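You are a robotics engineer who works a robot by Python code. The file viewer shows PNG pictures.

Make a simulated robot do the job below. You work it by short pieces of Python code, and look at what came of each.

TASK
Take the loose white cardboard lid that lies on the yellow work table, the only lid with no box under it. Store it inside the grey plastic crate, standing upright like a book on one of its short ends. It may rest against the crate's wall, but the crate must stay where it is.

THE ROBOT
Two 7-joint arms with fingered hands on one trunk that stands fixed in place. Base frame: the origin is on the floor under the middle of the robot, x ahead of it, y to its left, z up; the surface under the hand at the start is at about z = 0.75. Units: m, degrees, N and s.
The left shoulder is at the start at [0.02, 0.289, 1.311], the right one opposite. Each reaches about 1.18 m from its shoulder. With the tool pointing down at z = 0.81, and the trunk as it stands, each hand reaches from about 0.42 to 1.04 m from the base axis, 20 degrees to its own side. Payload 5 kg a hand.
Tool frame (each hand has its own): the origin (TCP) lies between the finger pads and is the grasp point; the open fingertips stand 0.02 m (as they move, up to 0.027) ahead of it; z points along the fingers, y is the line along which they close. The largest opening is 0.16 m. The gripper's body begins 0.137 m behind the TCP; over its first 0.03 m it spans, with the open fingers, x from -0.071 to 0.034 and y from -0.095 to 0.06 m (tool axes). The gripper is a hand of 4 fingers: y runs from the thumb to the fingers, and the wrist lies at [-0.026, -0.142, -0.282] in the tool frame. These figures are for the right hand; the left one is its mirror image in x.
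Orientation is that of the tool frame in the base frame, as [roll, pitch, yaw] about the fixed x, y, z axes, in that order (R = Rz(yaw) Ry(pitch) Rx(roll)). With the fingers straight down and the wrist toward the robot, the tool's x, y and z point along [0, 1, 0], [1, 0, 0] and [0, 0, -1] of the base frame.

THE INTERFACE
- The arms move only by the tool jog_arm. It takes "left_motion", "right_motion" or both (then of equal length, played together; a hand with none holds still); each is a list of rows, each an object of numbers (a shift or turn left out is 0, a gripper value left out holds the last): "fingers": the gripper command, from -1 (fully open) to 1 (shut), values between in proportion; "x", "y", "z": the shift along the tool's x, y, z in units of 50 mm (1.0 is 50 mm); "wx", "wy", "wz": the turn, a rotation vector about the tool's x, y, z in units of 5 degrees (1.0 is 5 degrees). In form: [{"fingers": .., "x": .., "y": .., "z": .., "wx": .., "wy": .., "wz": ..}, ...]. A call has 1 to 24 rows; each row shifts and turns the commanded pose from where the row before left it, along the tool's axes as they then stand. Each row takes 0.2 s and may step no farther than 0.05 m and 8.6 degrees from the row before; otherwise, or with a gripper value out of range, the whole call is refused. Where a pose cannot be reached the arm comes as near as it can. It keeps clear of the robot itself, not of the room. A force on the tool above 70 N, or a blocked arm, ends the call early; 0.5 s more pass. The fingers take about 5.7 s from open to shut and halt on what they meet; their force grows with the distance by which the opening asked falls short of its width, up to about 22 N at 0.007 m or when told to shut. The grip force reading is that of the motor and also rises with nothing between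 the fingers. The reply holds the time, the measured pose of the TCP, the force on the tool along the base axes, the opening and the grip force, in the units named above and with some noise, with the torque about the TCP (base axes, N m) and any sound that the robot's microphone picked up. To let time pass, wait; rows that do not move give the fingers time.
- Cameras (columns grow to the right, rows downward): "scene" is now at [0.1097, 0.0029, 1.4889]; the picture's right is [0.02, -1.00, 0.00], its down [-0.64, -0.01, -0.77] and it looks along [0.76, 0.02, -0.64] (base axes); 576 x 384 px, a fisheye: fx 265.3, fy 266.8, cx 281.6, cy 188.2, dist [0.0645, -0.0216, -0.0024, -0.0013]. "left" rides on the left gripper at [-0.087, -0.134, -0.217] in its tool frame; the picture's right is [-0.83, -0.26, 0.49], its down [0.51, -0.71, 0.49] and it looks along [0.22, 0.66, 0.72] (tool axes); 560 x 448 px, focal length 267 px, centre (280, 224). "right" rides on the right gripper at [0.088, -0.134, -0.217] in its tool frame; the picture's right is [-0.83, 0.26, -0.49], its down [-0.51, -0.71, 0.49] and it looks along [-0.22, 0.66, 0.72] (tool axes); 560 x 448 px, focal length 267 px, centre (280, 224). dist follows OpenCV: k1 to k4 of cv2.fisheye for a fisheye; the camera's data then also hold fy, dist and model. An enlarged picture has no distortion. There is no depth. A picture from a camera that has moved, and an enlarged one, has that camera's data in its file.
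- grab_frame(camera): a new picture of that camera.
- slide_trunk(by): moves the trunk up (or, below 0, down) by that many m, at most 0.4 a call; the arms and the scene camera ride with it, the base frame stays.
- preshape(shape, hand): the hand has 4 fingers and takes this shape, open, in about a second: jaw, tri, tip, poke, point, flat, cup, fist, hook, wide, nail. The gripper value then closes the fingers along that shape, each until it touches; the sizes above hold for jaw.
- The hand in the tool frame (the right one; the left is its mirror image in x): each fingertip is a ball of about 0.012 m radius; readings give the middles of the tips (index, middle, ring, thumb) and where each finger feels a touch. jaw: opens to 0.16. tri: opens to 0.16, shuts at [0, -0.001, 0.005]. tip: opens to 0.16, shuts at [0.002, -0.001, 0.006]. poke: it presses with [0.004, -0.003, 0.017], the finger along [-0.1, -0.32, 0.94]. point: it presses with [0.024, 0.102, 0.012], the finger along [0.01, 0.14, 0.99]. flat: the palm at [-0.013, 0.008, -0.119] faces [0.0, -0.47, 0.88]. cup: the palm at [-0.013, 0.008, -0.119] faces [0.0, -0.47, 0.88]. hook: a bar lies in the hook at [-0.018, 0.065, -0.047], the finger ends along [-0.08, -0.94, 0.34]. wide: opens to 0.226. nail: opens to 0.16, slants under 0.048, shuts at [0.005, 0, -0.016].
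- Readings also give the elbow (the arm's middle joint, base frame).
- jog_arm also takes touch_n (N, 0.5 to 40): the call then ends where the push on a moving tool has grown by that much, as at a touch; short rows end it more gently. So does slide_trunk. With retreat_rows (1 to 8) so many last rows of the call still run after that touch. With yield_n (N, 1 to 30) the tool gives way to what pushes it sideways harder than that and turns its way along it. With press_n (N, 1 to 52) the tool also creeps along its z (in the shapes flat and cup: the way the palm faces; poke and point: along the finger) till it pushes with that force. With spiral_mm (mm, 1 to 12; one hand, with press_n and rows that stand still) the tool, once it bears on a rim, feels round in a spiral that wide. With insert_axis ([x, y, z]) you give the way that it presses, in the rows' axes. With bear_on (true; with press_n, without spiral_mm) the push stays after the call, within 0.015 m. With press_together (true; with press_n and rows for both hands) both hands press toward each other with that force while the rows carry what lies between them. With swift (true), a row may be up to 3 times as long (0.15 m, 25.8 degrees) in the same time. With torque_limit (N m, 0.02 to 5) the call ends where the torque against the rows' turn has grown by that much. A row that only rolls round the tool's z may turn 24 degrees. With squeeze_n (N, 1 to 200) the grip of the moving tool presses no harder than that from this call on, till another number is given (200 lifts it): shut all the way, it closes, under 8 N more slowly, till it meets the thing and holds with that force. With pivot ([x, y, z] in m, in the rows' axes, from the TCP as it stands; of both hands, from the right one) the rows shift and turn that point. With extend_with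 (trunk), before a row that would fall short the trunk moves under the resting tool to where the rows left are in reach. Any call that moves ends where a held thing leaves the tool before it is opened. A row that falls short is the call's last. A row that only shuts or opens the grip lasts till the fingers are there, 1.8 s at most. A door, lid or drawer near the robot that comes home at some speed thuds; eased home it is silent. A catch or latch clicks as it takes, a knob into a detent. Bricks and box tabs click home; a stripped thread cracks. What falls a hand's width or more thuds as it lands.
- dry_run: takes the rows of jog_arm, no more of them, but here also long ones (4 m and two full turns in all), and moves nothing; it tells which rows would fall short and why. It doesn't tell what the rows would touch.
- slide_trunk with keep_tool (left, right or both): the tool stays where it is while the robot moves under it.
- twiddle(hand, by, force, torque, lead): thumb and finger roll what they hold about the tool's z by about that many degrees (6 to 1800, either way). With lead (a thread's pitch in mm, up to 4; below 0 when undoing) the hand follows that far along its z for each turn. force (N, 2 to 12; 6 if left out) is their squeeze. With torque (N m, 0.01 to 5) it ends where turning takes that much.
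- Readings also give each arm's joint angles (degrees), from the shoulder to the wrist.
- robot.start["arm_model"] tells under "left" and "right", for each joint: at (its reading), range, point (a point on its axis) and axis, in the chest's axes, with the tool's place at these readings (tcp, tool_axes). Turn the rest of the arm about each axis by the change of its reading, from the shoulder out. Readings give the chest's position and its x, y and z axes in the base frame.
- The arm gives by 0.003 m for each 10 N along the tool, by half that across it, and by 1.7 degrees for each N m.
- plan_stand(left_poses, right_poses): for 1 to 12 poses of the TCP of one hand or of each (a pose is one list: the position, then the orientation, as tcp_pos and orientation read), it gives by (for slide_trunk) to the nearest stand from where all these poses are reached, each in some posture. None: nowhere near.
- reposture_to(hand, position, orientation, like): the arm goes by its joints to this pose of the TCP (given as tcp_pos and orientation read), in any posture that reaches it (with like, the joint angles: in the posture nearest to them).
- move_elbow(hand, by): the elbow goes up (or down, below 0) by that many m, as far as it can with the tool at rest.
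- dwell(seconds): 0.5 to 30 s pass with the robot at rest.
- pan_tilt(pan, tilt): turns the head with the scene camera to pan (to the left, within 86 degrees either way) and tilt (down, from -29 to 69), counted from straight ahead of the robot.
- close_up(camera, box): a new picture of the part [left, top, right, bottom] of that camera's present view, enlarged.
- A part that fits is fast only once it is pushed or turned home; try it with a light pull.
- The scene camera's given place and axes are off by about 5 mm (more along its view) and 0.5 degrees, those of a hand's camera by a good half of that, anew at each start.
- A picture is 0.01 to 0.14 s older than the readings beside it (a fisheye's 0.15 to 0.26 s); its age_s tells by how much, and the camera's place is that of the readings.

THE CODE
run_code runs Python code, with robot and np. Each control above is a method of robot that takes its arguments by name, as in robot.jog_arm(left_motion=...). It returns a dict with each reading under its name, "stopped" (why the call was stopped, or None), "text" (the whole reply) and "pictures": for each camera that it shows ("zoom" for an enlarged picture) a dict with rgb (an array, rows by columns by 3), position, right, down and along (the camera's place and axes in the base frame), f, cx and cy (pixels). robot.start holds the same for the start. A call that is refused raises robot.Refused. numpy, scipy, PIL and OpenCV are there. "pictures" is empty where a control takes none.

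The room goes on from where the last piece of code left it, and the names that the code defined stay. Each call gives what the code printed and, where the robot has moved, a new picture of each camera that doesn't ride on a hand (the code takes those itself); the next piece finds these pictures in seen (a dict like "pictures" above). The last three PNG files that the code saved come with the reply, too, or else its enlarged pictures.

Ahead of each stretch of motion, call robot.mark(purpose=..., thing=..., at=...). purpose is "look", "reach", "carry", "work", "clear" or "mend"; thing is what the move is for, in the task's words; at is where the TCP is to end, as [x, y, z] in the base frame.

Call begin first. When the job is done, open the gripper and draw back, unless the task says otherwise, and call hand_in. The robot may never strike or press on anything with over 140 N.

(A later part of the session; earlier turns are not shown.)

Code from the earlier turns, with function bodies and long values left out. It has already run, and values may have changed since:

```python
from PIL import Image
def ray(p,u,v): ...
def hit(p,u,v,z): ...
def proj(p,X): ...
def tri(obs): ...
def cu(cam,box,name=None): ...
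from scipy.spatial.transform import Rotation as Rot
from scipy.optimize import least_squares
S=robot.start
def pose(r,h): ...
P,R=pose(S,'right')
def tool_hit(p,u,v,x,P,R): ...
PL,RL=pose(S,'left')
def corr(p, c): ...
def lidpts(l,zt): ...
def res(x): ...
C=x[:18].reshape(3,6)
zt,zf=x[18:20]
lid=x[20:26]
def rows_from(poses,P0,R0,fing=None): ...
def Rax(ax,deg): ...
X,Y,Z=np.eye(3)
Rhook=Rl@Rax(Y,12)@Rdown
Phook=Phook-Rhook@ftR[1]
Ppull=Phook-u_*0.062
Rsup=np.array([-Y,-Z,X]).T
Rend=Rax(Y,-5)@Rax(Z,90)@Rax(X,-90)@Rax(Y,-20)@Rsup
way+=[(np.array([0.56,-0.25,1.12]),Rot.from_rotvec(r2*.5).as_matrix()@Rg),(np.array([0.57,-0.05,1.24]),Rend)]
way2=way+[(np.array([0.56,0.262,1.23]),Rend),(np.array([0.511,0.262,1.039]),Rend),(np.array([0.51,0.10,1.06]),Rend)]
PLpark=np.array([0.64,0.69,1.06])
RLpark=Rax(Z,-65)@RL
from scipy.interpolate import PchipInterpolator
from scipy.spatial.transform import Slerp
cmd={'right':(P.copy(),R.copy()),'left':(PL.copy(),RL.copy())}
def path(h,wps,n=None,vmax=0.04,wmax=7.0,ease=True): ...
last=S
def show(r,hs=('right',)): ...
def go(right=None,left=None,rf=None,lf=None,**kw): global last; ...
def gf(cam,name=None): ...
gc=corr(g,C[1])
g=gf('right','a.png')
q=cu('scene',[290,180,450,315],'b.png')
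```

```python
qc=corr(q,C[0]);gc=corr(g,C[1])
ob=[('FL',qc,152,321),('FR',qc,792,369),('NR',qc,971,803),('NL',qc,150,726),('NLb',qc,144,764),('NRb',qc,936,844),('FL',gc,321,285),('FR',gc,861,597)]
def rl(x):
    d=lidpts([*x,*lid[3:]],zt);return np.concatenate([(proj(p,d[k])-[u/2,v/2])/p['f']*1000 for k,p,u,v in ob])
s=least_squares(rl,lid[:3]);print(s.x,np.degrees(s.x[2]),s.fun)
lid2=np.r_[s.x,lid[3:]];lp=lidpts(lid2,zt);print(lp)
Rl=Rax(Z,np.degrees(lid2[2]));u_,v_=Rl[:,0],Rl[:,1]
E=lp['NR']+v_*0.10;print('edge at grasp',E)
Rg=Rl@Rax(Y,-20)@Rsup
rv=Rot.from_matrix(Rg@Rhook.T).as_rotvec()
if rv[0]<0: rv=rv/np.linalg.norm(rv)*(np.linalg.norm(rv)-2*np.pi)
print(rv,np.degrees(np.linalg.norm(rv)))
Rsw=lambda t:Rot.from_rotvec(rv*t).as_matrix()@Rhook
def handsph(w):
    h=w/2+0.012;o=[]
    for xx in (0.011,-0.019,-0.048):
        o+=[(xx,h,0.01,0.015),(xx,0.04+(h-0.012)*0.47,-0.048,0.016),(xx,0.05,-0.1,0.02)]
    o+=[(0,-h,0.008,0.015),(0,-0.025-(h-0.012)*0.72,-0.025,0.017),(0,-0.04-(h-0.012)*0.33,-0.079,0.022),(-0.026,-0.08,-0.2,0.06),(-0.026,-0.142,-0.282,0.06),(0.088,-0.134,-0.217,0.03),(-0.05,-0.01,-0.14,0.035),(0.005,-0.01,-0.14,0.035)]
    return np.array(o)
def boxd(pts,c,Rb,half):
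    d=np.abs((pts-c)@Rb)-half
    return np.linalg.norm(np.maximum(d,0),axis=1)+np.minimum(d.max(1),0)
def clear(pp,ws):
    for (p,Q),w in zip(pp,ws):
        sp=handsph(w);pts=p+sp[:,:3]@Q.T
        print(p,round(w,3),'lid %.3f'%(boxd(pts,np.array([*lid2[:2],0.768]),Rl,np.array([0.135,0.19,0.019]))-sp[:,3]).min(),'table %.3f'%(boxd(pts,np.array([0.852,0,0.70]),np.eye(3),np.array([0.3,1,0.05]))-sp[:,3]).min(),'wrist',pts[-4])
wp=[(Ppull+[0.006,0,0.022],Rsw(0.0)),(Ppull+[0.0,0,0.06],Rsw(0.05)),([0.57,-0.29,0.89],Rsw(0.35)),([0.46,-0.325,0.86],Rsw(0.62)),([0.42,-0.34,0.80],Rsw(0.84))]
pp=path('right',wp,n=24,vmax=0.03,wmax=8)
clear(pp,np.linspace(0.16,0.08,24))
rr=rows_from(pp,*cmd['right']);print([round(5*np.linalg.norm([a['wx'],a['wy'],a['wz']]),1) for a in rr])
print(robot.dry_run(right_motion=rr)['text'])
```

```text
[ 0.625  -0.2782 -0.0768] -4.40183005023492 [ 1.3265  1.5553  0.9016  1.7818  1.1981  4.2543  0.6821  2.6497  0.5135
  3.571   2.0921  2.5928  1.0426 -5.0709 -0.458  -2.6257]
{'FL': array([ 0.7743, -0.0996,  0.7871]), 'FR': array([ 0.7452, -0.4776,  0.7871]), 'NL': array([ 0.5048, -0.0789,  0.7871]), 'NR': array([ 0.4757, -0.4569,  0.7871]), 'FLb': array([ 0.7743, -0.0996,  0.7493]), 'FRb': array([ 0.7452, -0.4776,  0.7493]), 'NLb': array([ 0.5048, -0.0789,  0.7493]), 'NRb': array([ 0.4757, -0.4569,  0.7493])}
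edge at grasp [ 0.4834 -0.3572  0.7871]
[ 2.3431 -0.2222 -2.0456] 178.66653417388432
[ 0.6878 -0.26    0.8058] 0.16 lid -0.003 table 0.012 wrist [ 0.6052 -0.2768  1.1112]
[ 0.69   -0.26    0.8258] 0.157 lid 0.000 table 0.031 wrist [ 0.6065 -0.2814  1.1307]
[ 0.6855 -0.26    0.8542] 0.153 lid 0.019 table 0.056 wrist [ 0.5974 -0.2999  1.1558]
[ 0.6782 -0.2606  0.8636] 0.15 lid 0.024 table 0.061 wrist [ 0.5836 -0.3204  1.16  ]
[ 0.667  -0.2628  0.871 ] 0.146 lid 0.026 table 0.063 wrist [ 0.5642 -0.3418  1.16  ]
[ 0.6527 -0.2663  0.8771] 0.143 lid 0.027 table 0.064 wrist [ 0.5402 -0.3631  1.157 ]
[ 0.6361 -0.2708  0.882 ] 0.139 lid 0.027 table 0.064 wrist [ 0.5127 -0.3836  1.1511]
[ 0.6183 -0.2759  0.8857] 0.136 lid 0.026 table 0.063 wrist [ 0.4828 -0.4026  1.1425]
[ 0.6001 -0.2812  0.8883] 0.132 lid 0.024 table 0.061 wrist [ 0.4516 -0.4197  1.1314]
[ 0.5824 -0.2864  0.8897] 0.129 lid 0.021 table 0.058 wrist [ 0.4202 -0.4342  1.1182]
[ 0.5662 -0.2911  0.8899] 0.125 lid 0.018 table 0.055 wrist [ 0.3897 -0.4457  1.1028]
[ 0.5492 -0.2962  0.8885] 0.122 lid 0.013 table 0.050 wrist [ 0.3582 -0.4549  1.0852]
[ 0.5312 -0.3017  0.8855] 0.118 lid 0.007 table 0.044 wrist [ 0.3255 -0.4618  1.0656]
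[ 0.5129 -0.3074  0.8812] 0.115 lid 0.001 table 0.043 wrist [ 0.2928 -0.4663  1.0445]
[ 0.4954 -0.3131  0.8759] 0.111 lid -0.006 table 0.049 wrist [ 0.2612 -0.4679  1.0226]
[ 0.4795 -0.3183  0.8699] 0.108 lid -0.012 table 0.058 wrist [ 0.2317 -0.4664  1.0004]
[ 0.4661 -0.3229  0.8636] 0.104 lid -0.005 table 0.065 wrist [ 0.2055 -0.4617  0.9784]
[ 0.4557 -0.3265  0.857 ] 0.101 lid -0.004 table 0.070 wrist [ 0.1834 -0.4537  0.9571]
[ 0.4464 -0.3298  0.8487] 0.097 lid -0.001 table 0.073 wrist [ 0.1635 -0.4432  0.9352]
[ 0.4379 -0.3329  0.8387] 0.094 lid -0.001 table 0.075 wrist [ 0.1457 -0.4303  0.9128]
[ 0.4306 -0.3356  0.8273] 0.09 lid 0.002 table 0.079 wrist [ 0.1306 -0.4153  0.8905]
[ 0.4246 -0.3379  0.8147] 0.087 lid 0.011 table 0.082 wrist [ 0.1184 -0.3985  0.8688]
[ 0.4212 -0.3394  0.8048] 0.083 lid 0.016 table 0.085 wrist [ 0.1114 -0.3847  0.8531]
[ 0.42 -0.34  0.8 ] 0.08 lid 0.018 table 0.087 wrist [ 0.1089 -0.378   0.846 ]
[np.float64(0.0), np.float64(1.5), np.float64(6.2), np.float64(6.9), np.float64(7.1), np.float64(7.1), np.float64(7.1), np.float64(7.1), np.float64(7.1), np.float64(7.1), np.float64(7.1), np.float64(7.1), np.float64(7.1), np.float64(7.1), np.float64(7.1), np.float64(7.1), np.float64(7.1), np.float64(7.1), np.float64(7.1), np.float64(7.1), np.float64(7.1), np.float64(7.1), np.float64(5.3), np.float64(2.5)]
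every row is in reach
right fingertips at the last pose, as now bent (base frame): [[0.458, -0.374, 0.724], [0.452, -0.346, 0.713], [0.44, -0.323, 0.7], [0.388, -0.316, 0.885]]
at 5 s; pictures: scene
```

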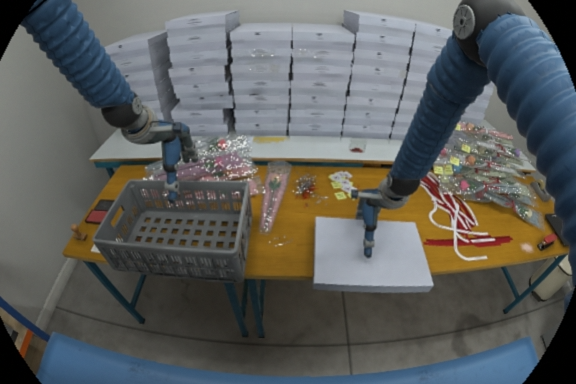

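```python
wp=[(Ppull+[0.008,0,0.022],Rsw(0.0)),(Ppull+[0.004,0,0.065],Rsw(0.05)),([0.57,-0.29,0.92],Rsw(0.35)),([0.455,-0.33,0.885],Rsw(0.64)),([0.42,-0.345,0.80],Rsw(0.86))]
pp=path('right',wp,n=24,vmax=0.03,wmax=8)
ff=[-1,-1,-1]+list(np.minimum(-1+np.arange(1,22)*0.068,0))
clear(pp,[0.16,0.16]+[0.08*(1-f) for f in ff[:-2]])
rr=rows_from(pp,*cmd['right']);print([float(round(5*np.linalg.norm([a['wx'],a['wy'],a['wz']]),1)) for a in rr])
PLpark=np.array([0.65,0.68,1.08]);RLpark=Rax(Z,-60)@Rax(Y,-10)@RL
pl=path('left',[(PLpark,RLpark)],n=24)
print(robot.dry_run(right_motion=rr,left_motion=rows_from(pl,*cmd['left']))['text'])
cam=dict(position=PLpark+RLpark@[-0.087,-0.134,-0.217],right=RLpark@[-0.83,-0.26,0.49],down=RLpark@[0.51,-0.71,0.49],along=RLpark@[0.22,0.66,0.72],f=267,cx=280,cy=224)
print(cam['position'],[proj(cam,x) for x in ([0.5,-0.35,0.78],[0.54,0.48,0.76],[0.52,0.48,0.92],[0.5,0.48,1.14],[0.52,0.26,1.04])])
```

```text
[ 0.6889 -0.26    0.8058] 0.16 lid -0.002 table 0.012 wrist [ 0.6062 -0.2768  1.1112]
[ 0.6921 -0.26    0.826 ] 0.16 lid 0.003 table 0.031 wrist [ 0.6086 -0.2811  1.1308]
[ 0.6895 -0.26    0.8557] 0.16 lid 0.021 table 0.057 wrist [ 0.6019 -0.2981  1.1577]
[ 0.6843 -0.2604  0.871 ] 0.16 lid 0.030 table 0.067 wrist [ 0.5904 -0.3182  1.1681]
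[ 0.6736 -0.2625  0.8835] 0.16 lid 0.037 table 0.074 wrist [ 0.5714 -0.3403  1.1731]
[ 0.6584 -0.2661  0.8945] 0.155 lid 0.043 table 0.080 wrist [ 0.5463 -0.3622  1.1748]
[ 0.6403 -0.2707  0.9038] 0.149 lid 0.048 table 0.085 wrist [ 0.5169 -0.3834  1.173 ]
[ 0.6204 -0.2759  0.9112] 0.144 lid 0.050 table 0.087 wrist [ 0.4846 -0.403   1.1677]
[ 0.6003 -0.2814  0.9165] 0.138 lid 0.051 table 0.088 wrist [ 0.451  -0.4205  1.1589]
[ 0.5812 -0.2868  0.9194] 0.133 lid 0.050 table 0.087 wrist [ 0.4177 -0.4353  1.1466]
[ 0.5642 -0.2917  0.9199] 0.127 lid 0.047 table 0.084 wrist [ 0.386  -0.447   1.1309]
[ 0.5466 -0.2972  0.9183] 0.122 lid 0.042 table 0.079 wrist [ 0.3534 -0.4564  1.1125]
[ 0.5282 -0.3034  0.915 ] 0.116 lid 0.037 table 0.074 wrist [ 0.3198 -0.4635  1.092 ]
[ 0.5097 -0.3097  0.9104] 0.111 lid 0.031 table 0.073 wrist [ 0.2865 -0.4679  1.0701]
[ 0.492  -0.316   0.9046] 0.106 lid 0.024 table 0.076 wrist [ 0.2544 -0.4694  1.0472]
[ 0.4761 -0.3219  0.8979] 0.1 lid 0.018 table 0.082 wrist [ 0.2246 -0.4677  1.0239]
[ 0.4627 -0.327   0.8906] 0.095 lid 0.016 table 0.089 wrist [ 0.1984 -0.4625  1.0008]
[ 0.4525 -0.331   0.8828] 0.089 lid 0.019 table 0.094 wrist [ 0.1765 -0.4537  0.9781]
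[ 0.4438 -0.3345  0.872 ] 0.084 lid 0.022 table 0.095 wrist [ 0.1573 -0.4421  0.9537]
[ 0.4359 -0.3377  0.8578] 0.08 lid 0.019 table 0.094 wrist [ 0.1404 -0.4281  0.9273]
[ 0.4291 -0.3405  0.8409] 0.08 lid 0.012 table 0.090 wrist [ 0.1262 -0.412   0.9   ]
[ 0.4238 -0.3429  0.8221] 0.08 lid 0.013 table 0.088 wrist [ 0.1152 -0.3941  0.8725]
[ 0.4209 -0.3444  0.8071] 0.08 lid 0.017 table 0.087 wrist [ 0.1093 -0.3795  0.8523]
[ 0.42  -0.345  0.8  ] 0.08 lid 0.018 table 0.088 wrist [ 0.1073 -0.3724  0.8431]
[0.0, 1.4, 5.7, 6.8, 7.3, 7.3, 7.3, 7.3, 7.3, 7.3, 7.3, 7.3, 7.3, 7.3, 7.3, 7.3, 7.3, 7.3, 7.3, 7.3, 7.3, 7.3, 5.5, 2.6]
every row is in reach
left fingertips at the last pose, as now bent (base frame): [[0.685, 0.597, 1.091], [0.711, 0.611, 1.091], [0.736, 0.625, 1.097], [0.604, 0.759, 1.061]]
right fingertips at the last pose, as now bent (base frame): [[0.457, -0.376, 0.722], [0.452, -0.348, 0.713], [0.441, -0.323, 0.701], [0.389, -0.324, 0.886]]
[0.4898 0.7834 1.2704] [array([438.2292,  54.2872]), array([444.6547, 265.0323]), array([442.9264, 208.9156]), array([429.0844,  57.3353]), array([421.2378,  64.2205])]
at 5 s; pictures: scene
```

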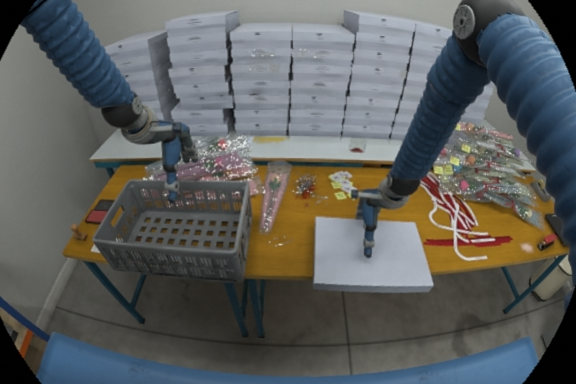

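```python
wp[-2]=([0.448,-0.33,0.887],Rsw(0.64));wp[-1]=([0.415,-0.345,0.80],Rsw(0.86))
pp=path('right',wp,n=24,vmax=0.03,wmax=8)
robot.mark(purpose='reach',thing='white cardboard lid',at=[0.415,-0.345,0.80])
r=go(right=pp,left=pl,rf=ff)
g=gf('right','a.png');q=cu('scene',[290,200,470,370],'b.png');l=gf('left','c.png')
```

```text
t 11.5 stopped None
{'tcp_pos': [0.4142, -0.346, 0.8012], 'orientation': [-73.2, -18.7, -77.2], 'wrist_force': [-0.4, 0.8, -0.2], 'ft_torque': [-0.03, 0.0, 0.0], 'width': 0.0787, 'gripper_force': 0.0, 'shape': 'jaw', 'fingertips': [[0.0097, 0.0511, 0.0062], [-0.0184, 0.052, 0.0061], [-0.0482, 0.054, -0.0005], [-0.0002, -0.0541, 0.0053]], 'joint angles': [142.7, 125.9, -31.6, 121.6, -77.9, 42.5, 92.8], 'elbow': [-0.1252, -0.642, 1.0737]}
 err [-0.0008 -0.001   0.0012] [-0.1492  0.015   0.1129]
{'tcp_pos': [0.6498, 0.6804, 1.0811], 'orientation': [169.8, 0.0, 29.7], 'wrist_force': [-0.2, 0.0, 0.8], 'ft_torque': [-0.03, -0.01, 0.0], 'width': 0.1597, 'gripper_force': 0.0, 'shape': 'jaw', 'fingertips': [[-0.011, 0.0914, 0.0043], [0.0189, 0.0922, 0.0056], [0.0474, 0.0929, -0.0004], [-0.0001, -0.0925, 0.0032]], 'joint angles': [125.9, 66.1, 32.5, 56.2, -16.5, -74.6, -91.7], 'elbow': [0.1963, 0.6881, 1.4022]}
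 err [-0.0002  0.0004  0.0011] [-0.1735 -0.0995 -0.3   ]
{"left joints allow a turn about the tool's z of": [30.0, -240.0], "right joints allow a turn about the tool's z of": [30.0, -330.0], 'trunk travel left (down, up)': [-0.313, 0.377], 'chest position': [0.0054, 0.0038, 1.3101], 'head pan, tilt': [1.3, 39.6]}
at 12 s; pictures: scene, a.png, b.png, c.png
```

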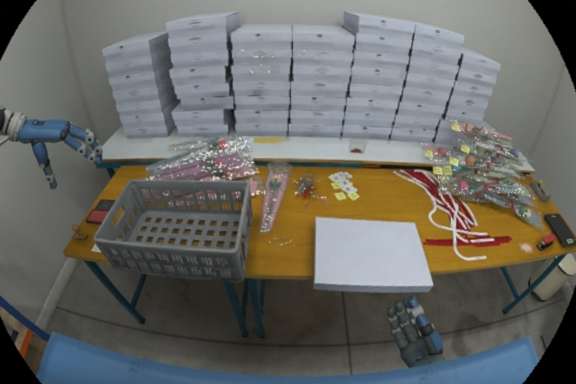

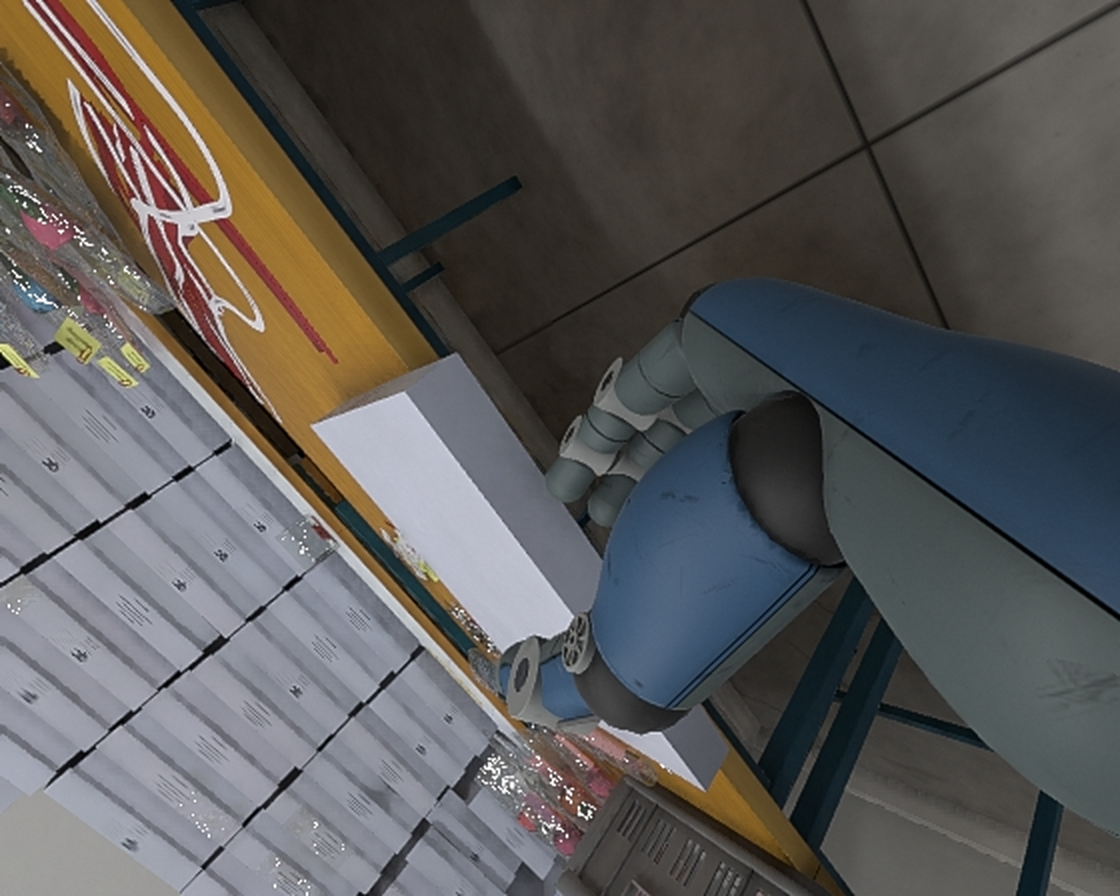

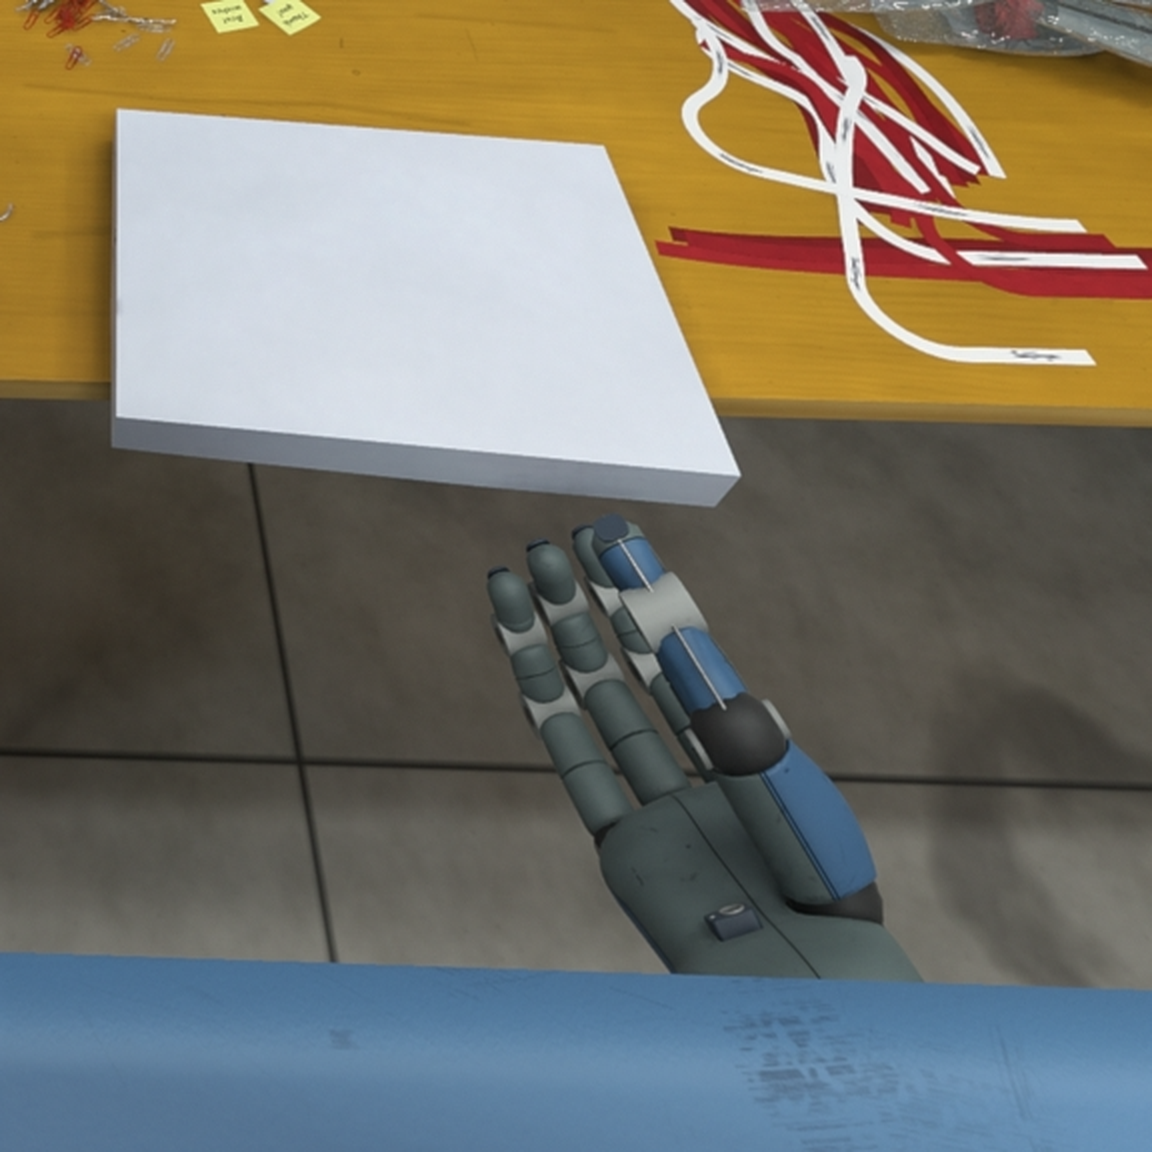

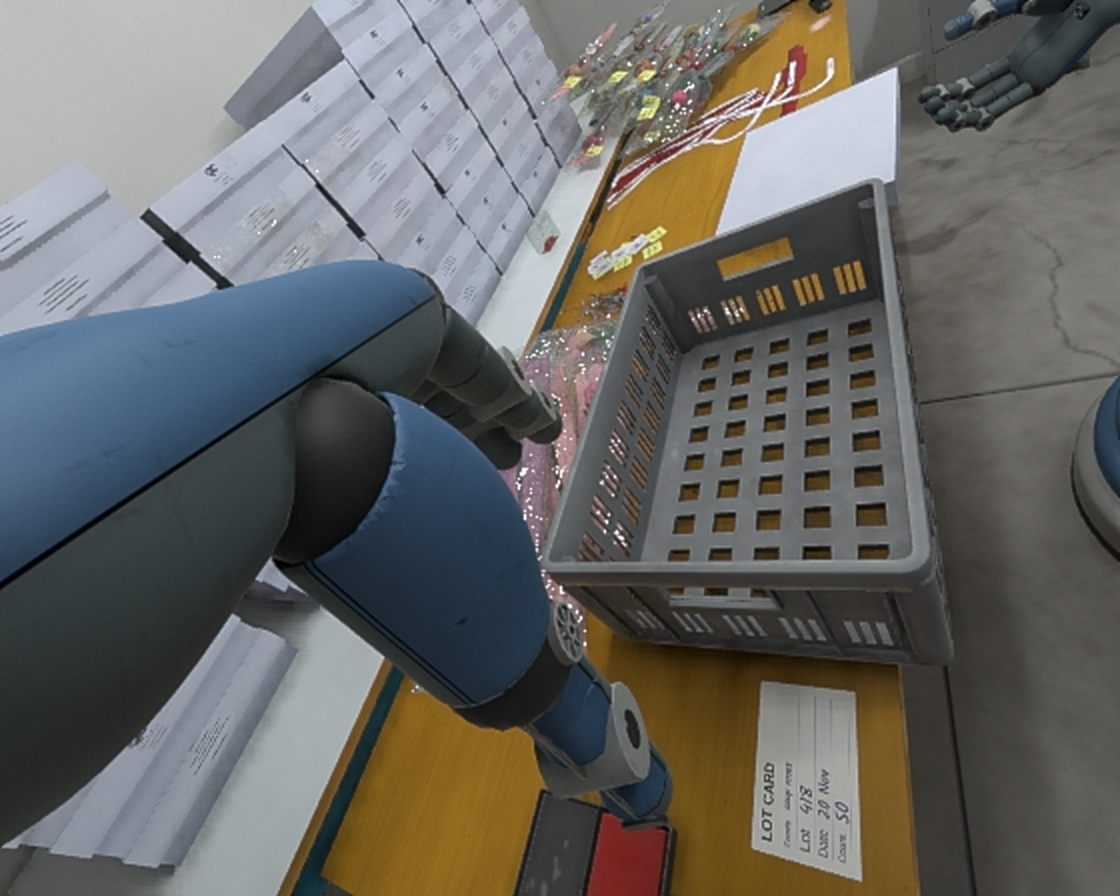

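```python
qc=corr(q,C[0]);gc=corr(g,C[1]);lc=corr(l,C[2])
print('NR',tri([(qc,741/2,476/2),(gc,405/2,391/2),(lc,897/2,68/2)]),tri([(qc,741/2,476/2),(gc,405/2,391/2)]))
print('NRb',tri([(qc,714/2,506/2),(gc,457/2,352/2)]))
print('NL',tri([(qc,116/2,416/2),(gc,705/2,791/2)]))
print('FR',tri([(qc,604/2,146/2),(gc,311/2,426/2)]))
print('edge',hit(qc,0,380/2,0.75),hit(qc,1150/2,408/2,0.75),hit(lc,853/2,80/2,0.75))
Pn,Rn=pose(r,'right')
for n,b,xx in [('thIP',(522,672),0.016),('thMCP',(574,641),0.0267),('ixPIP',(607,380),0.0255),('ixDIP',(570,435),0.0255),('ixTip',(567,483),0.0097)]:
    print(n,tool_hit(gc,b[0]/2,b[1]/2,xx,Pn,Rn))
lz=cu('left',[420,0,560,110],'a.png');rz=cu('right',[240,140,420,380],'b.png');sz=cu('scene',[375,280,460,370],'c.png')
```

```text
NR (array([ 0.4718, -0.4549,  0.788 ]), [0.0039, 0.0009, 0.0033]) (array([ 0.476 , -0.456 ,  0.7867]), [0.0016, 0.0016])
NRb (array([ 0.4766, -0.4562,  0.7471]), [0.0015, 0.0015])
NL (array([ 0.5055, -0.0786,  0.7864]), [0.0004, 0.0004])
FR (array([ 0.7452, -0.4763,  0.7862]), [0.0015, 0.0015])
edge [ 0.5512 -0.0056  0.75  ] [ 0.5523 -0.7805  0.75  ] [ 0.5411 -0.5907  0.75  ]
thIP [ 0.016  -0.0647 -0.0329]
thMCP [ 0.0267 -0.072  -0.0902]
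ixPIP [ 0.0255  0.0748 -0.052 ]
ixDIP [ 0.0255  0.0556 -0.0246]
ixTip [0.0097 0.0489 0.0017]
at 12 s; pictures: a.png, b.png, c.png
```

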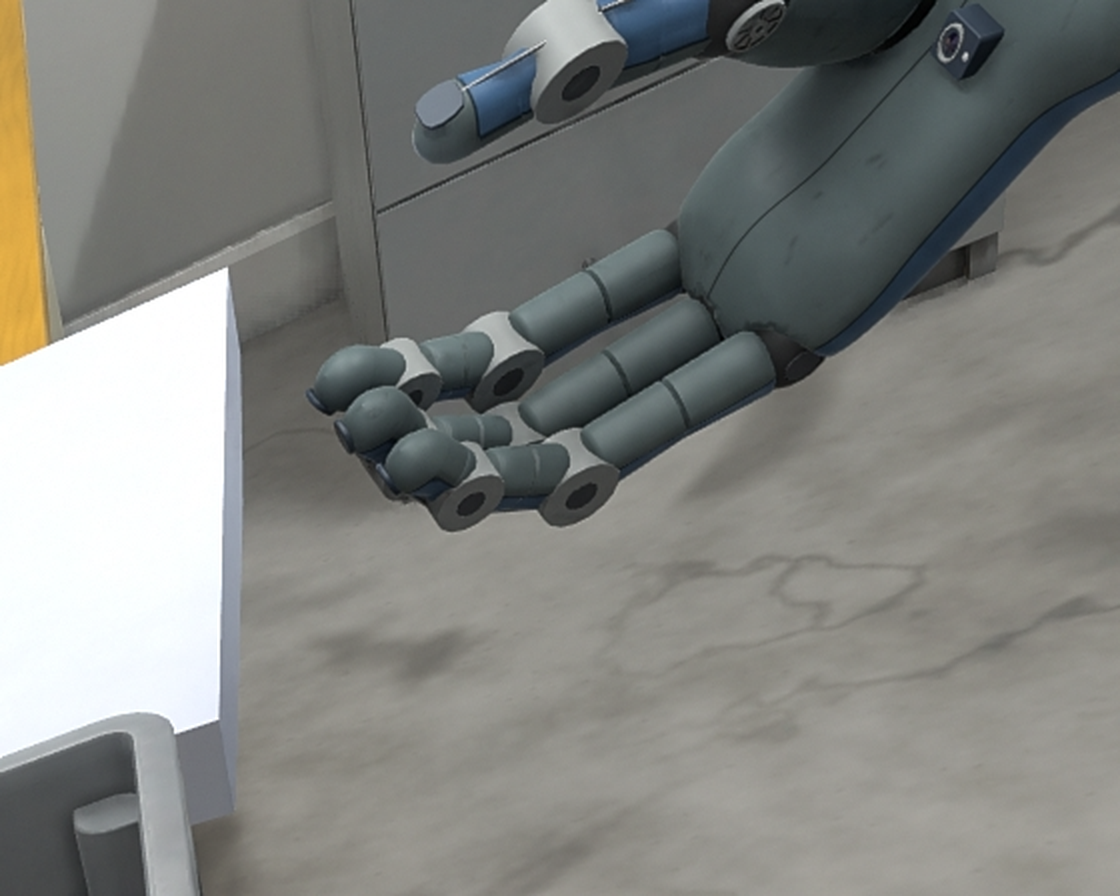

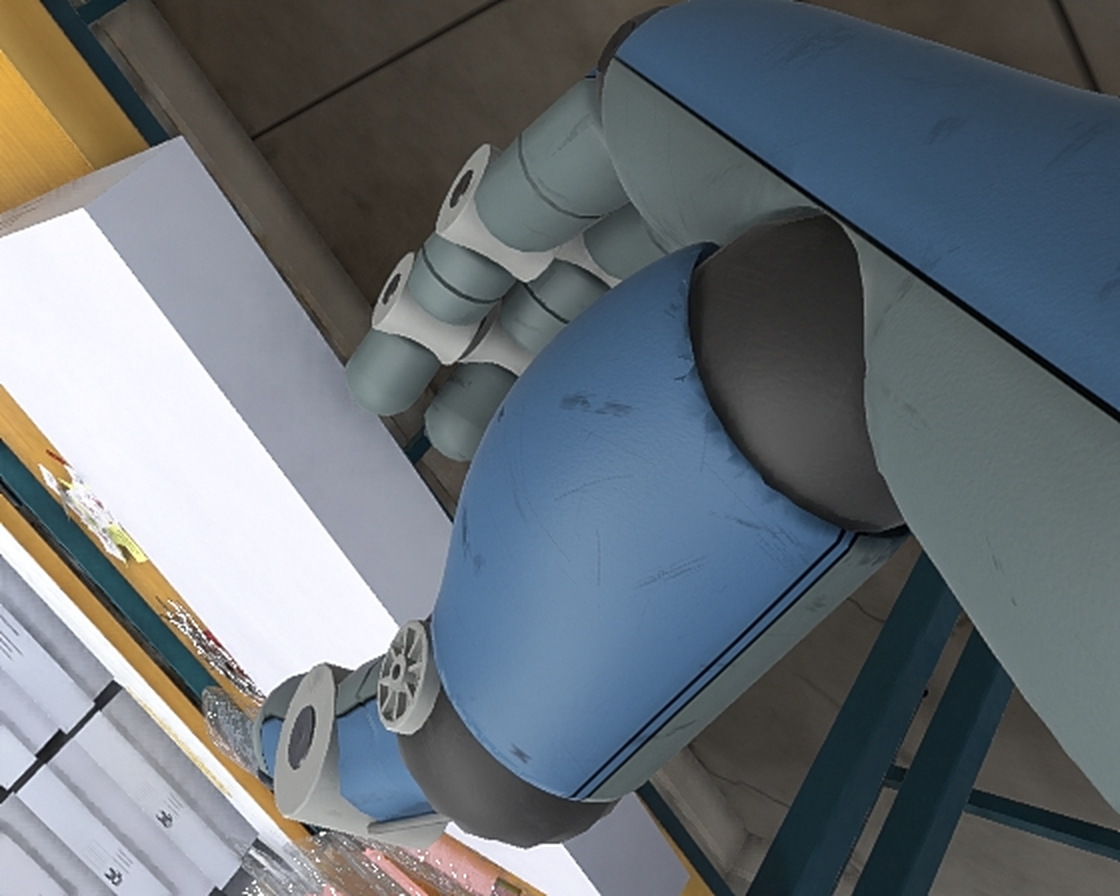

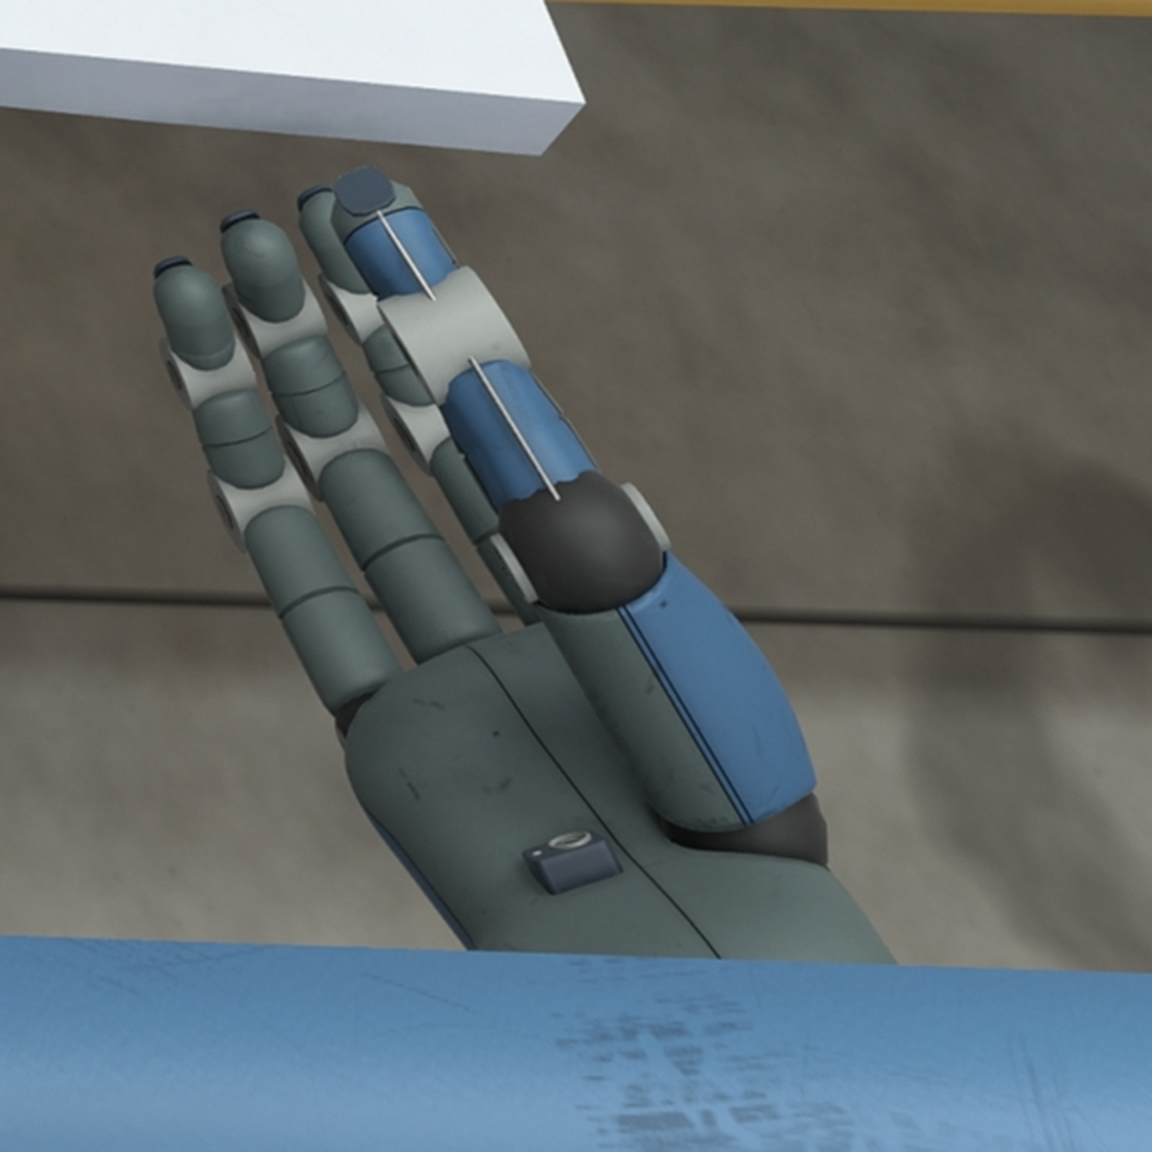

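```python
Rg=Rl@Rax(Y,-17)@Rsup
def at(depth,z): 
    p=E+u_*depth;p[2]=z;return p
pp=path('right',[(at(-0.052,0.768),Rg),(at(0.023,0.767),Rg)],vmax=0.016,wmax=6.5)
clear(pp,[0.079]*len(pp))
print(robot.dry_run(right_motion=rows_from(pp,*cmd['right']))['text'])
robot.mark(purpose='reach',thing='white cardboard lid',at=at(0.038,0.786).tolist())
r=go(pp)
lz=cu('left',[400,10,520,130],'a.png');g=gf('right','b.png');sz=cu('scene',[360,245,460,345],'c.png')
```

```text
[ 0.4152 -0.3458  0.7961] 0.079 lid 0.024 table 0.093 wrist [ 0.102  -0.3666  0.8391]
[ 0.4165 -0.3475  0.788 ] 0.079 lid 0.024 table 0.093 wrist [ 0.1028 -0.3541  0.8313]
[ 0.4201 -0.3496  0.7783] 0.079 lid 0.024 table 0.091 wrist [ 0.1068 -0.3374  0.8234]
[ 0.4252 -0.3515  0.7712] 0.079 lid 0.025 table 0.087 wrist [ 0.1136 -0.3208  0.8195]
[ 0.4311 -0.3531  0.768 ] 0.079 lid 0.024 table 0.078 wrist [ 0.1226 -0.3043  0.8211]
[ 0.4392 -0.3545  0.7677] 0.079 lid 0.019 table 0.070 wrist [ 0.1309 -0.3047  0.821 ]
[ 0.4512 -0.3558  0.7674] 0.079 lid 0.014 table 0.058 wrist [ 0.1429 -0.306   0.8207]
[ 0.4664 -0.357   0.7672] 0.079 lid 0.013 table 0.042 wrist [ 0.1582 -0.3072  0.8205]
[ 0.4843 -0.358   0.767 ] 0.079 lid 0.013 table 0.024 wrist [ 0.1761 -0.3082  0.8204]
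[ 0.4991 -0.3587  0.767 ] 0.079 lid 0.013 table 0.010 wrist [ 0.1908 -0.3089  0.8204]
[ 0.5063 -0.3589  0.767 ] 0.079 lid 0.012 table 0.002 wrist [ 0.198  -0.3091  0.8203]
every row is in reach
right fingertips at the last pose, as now bent (base frame): [[0.525, -0.371, 0.721], [0.527, -0.342, 0.72], [0.524, -0.313, 0.717], [0.494, -0.359, 0.821]]
t 14.2 stopped None
{'tcp_pos': [0.5046, -0.3589, 0.7675], 'orientation': [-73.2, 0.0, -94.3], 'wrist_force': [-0.5, 0.3, -0.2], 'ft_torque': [-0.02, -0.01, -0.01], 'width': 0.0788, 'gripper_force': 0.1, 'shape': 'jaw', 'fingertips': [[0.0097, 0.0511, 0.0062], [-0.0184, 0.052, 0.0061], [-0.0482, 0.054, -0.0005], [-0.0002, -0.0541, 0.0053]], 'joint angles': [157.0, 138.3, -34.2, 115.6, -61.7, 46.0, 96.0], 'elbow': [-0.0886, -0.5718, 0.9795]}
 err [-0.0017  0.      0.0005] [0.0152 0.1994 0.1018]
{"right joints allow a turn about the tool's z of": [30.0, -40.0], 'trunk travel left (down, up)': [-0.313, 0.377], 'chest position': [0.0054, 0.0022, 1.3103], 'head pan, tilt': [1.3, 39.6]}
at 14 s; pictures: scene, a.png, b.png, c.png
```

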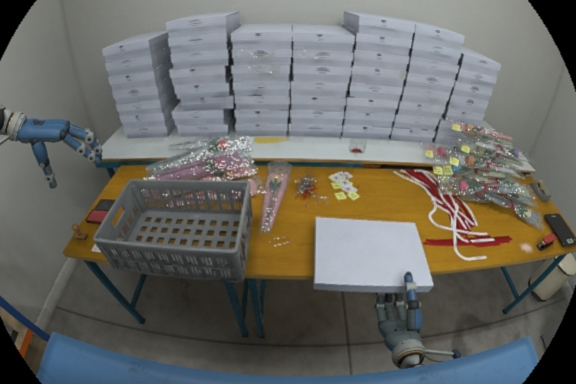

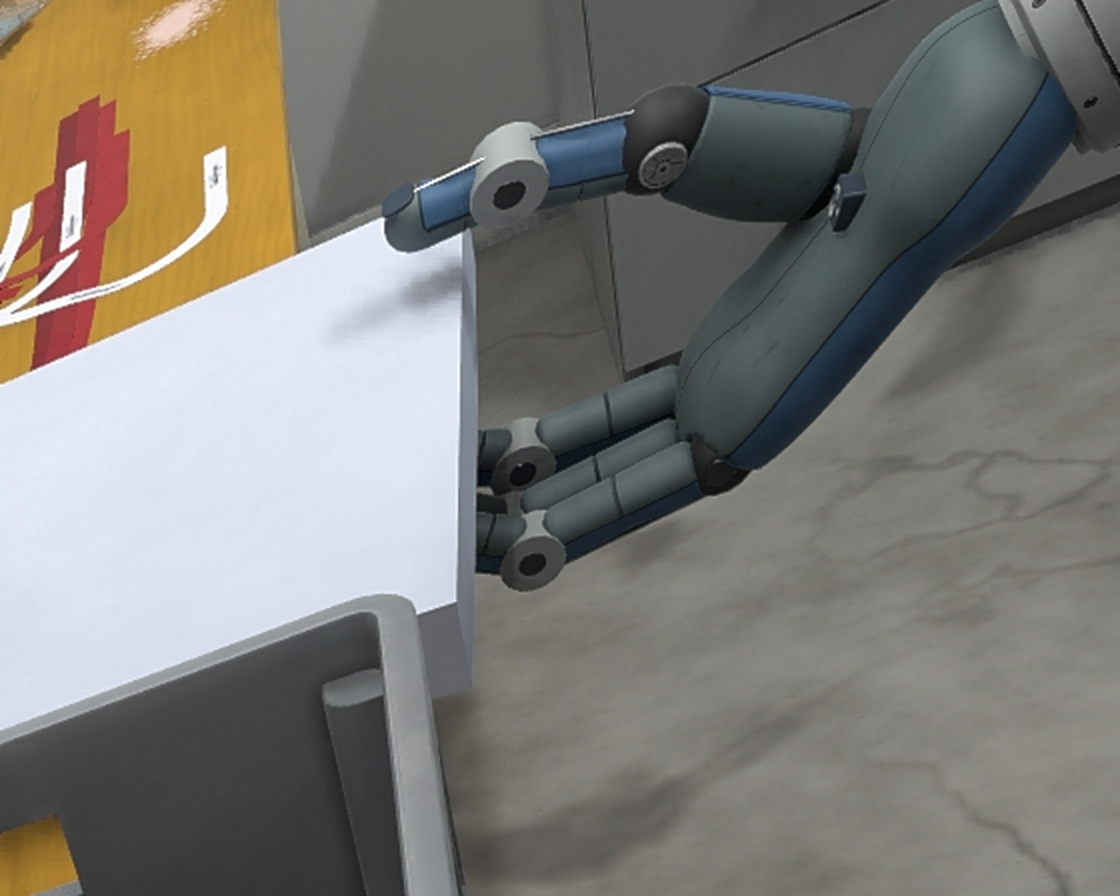

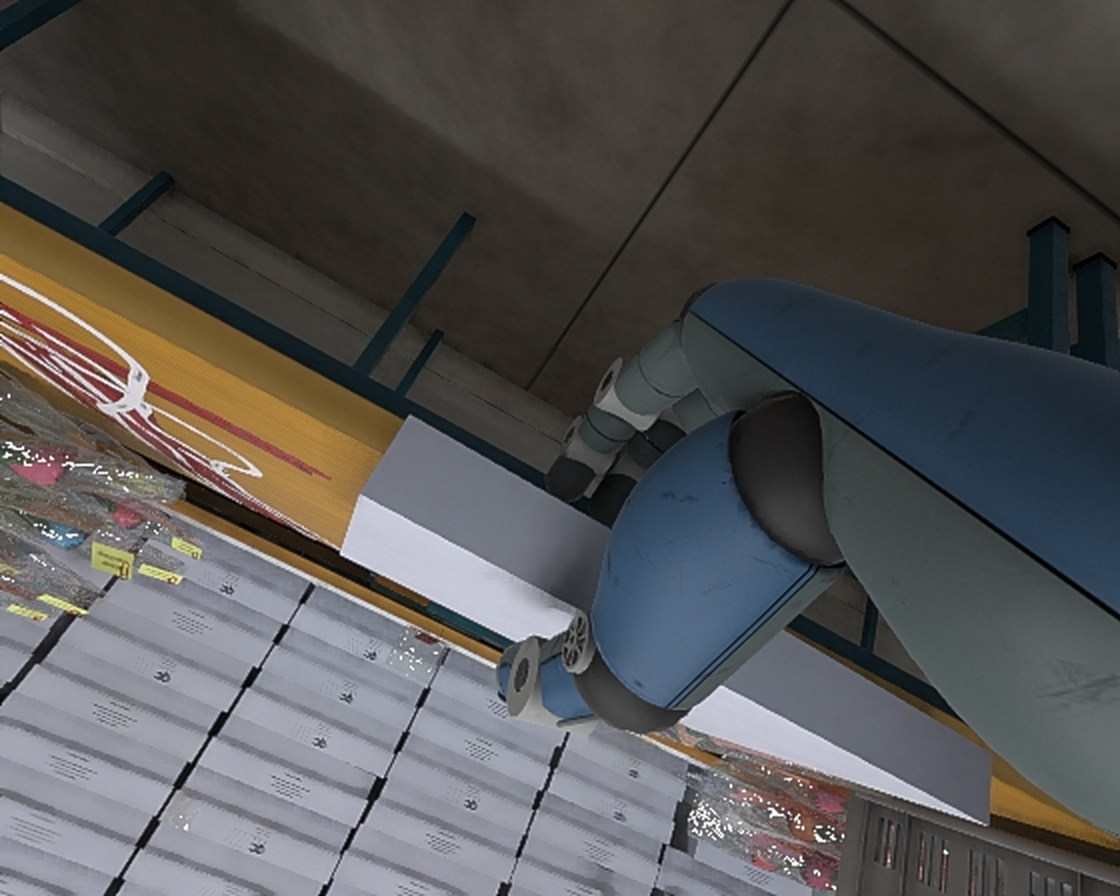

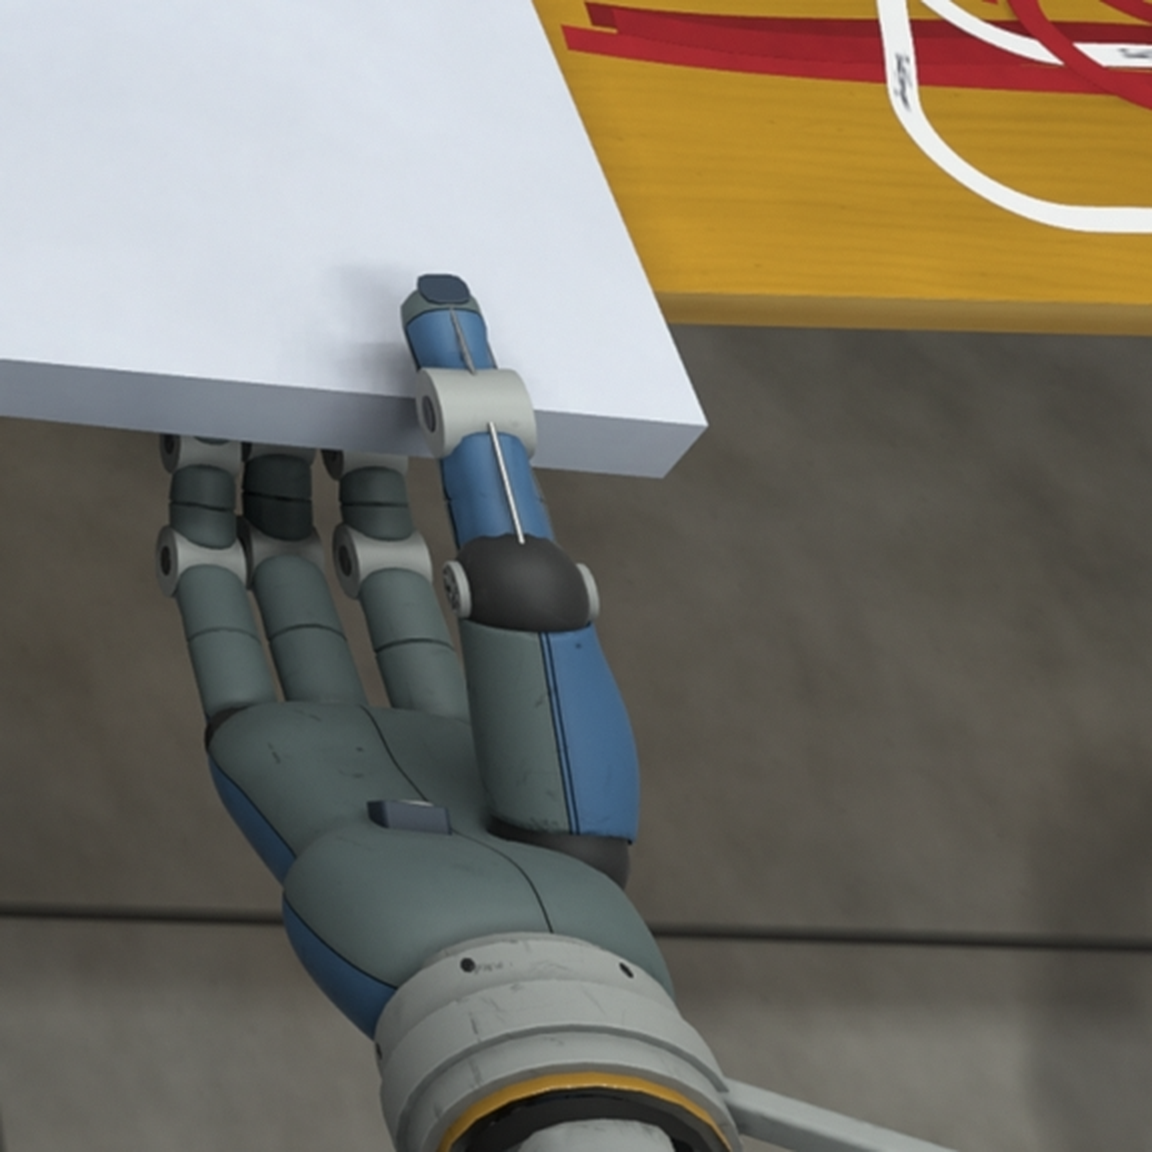

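```python
Pg=at(0.039,0.786)
Rend=Rax(Y,-3)@Rax(Z,90)@Rax(X,-90)@Rax(Y,-17)@Rsup
r2=Rot.from_matrix(Rend@Rg.T).as_rotvec();Rc=lambda t:Rot.from_rotvec(r2*t).as_matrix()@Rg
cw=[(Pg,Rg),(Pg+Z*0.07,Rg),([0.53,-0.32,1.02],Rc(0.35)),([0.55,-0.17,1.2],Rc(0.8)),([0.56,0.03,1.24],Rend),([0.56,0.255,1.235],Rend),([0.53,0.255,1.05],Rend)]
pp=path('right',cw,n=24,ease=False)
d=robot.dry_run(right_motion=rows_from(pp,*cmd['right']));print(d)
```

```text
{'stopped': None, 'text': 'right hand would fall short: row 12, 13, 14, 15, 16, 17, 18, 19, 20, 21, 22, 23, 24 (row 12: joint 1, 5 at its end (1 is at the shoulder); short by 0.035 m and 9.0 degrees; another posture of the arm reaches the last pose; with extend_with the robot looks for a place from which the rows are in reach)\nright fingertips at the last pose, as now bent (base frame): [[0.574, 0.275, 1.063], [0.576, 0.275, 1.034], [0.581, 0.27, 1.005], [0.475, 0.243, 1.048]]', 'right hand would fall short': 'row 12, 13, 14, 15, 16, 17, 18, 19, 20, 21, 22, 23, 24 (row 12: joint 1, 5 at its end (1 is at the shoulder); short by 0.035 m and 9.0 degrees; another posture of the arm reaches the last pose; with extend_with the robot looks for a place from which the rows are in reach)', 'right fingertips at the last pose, as now bent (base frame)': [[0.574, 0.275, 1.063], [0.576, 0.275, 1.034], [0.581, 0.27, 1.005], [0.475, 0.243, 1.048]], 'pictures': {}}
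at 14 s; pictures: scene
```

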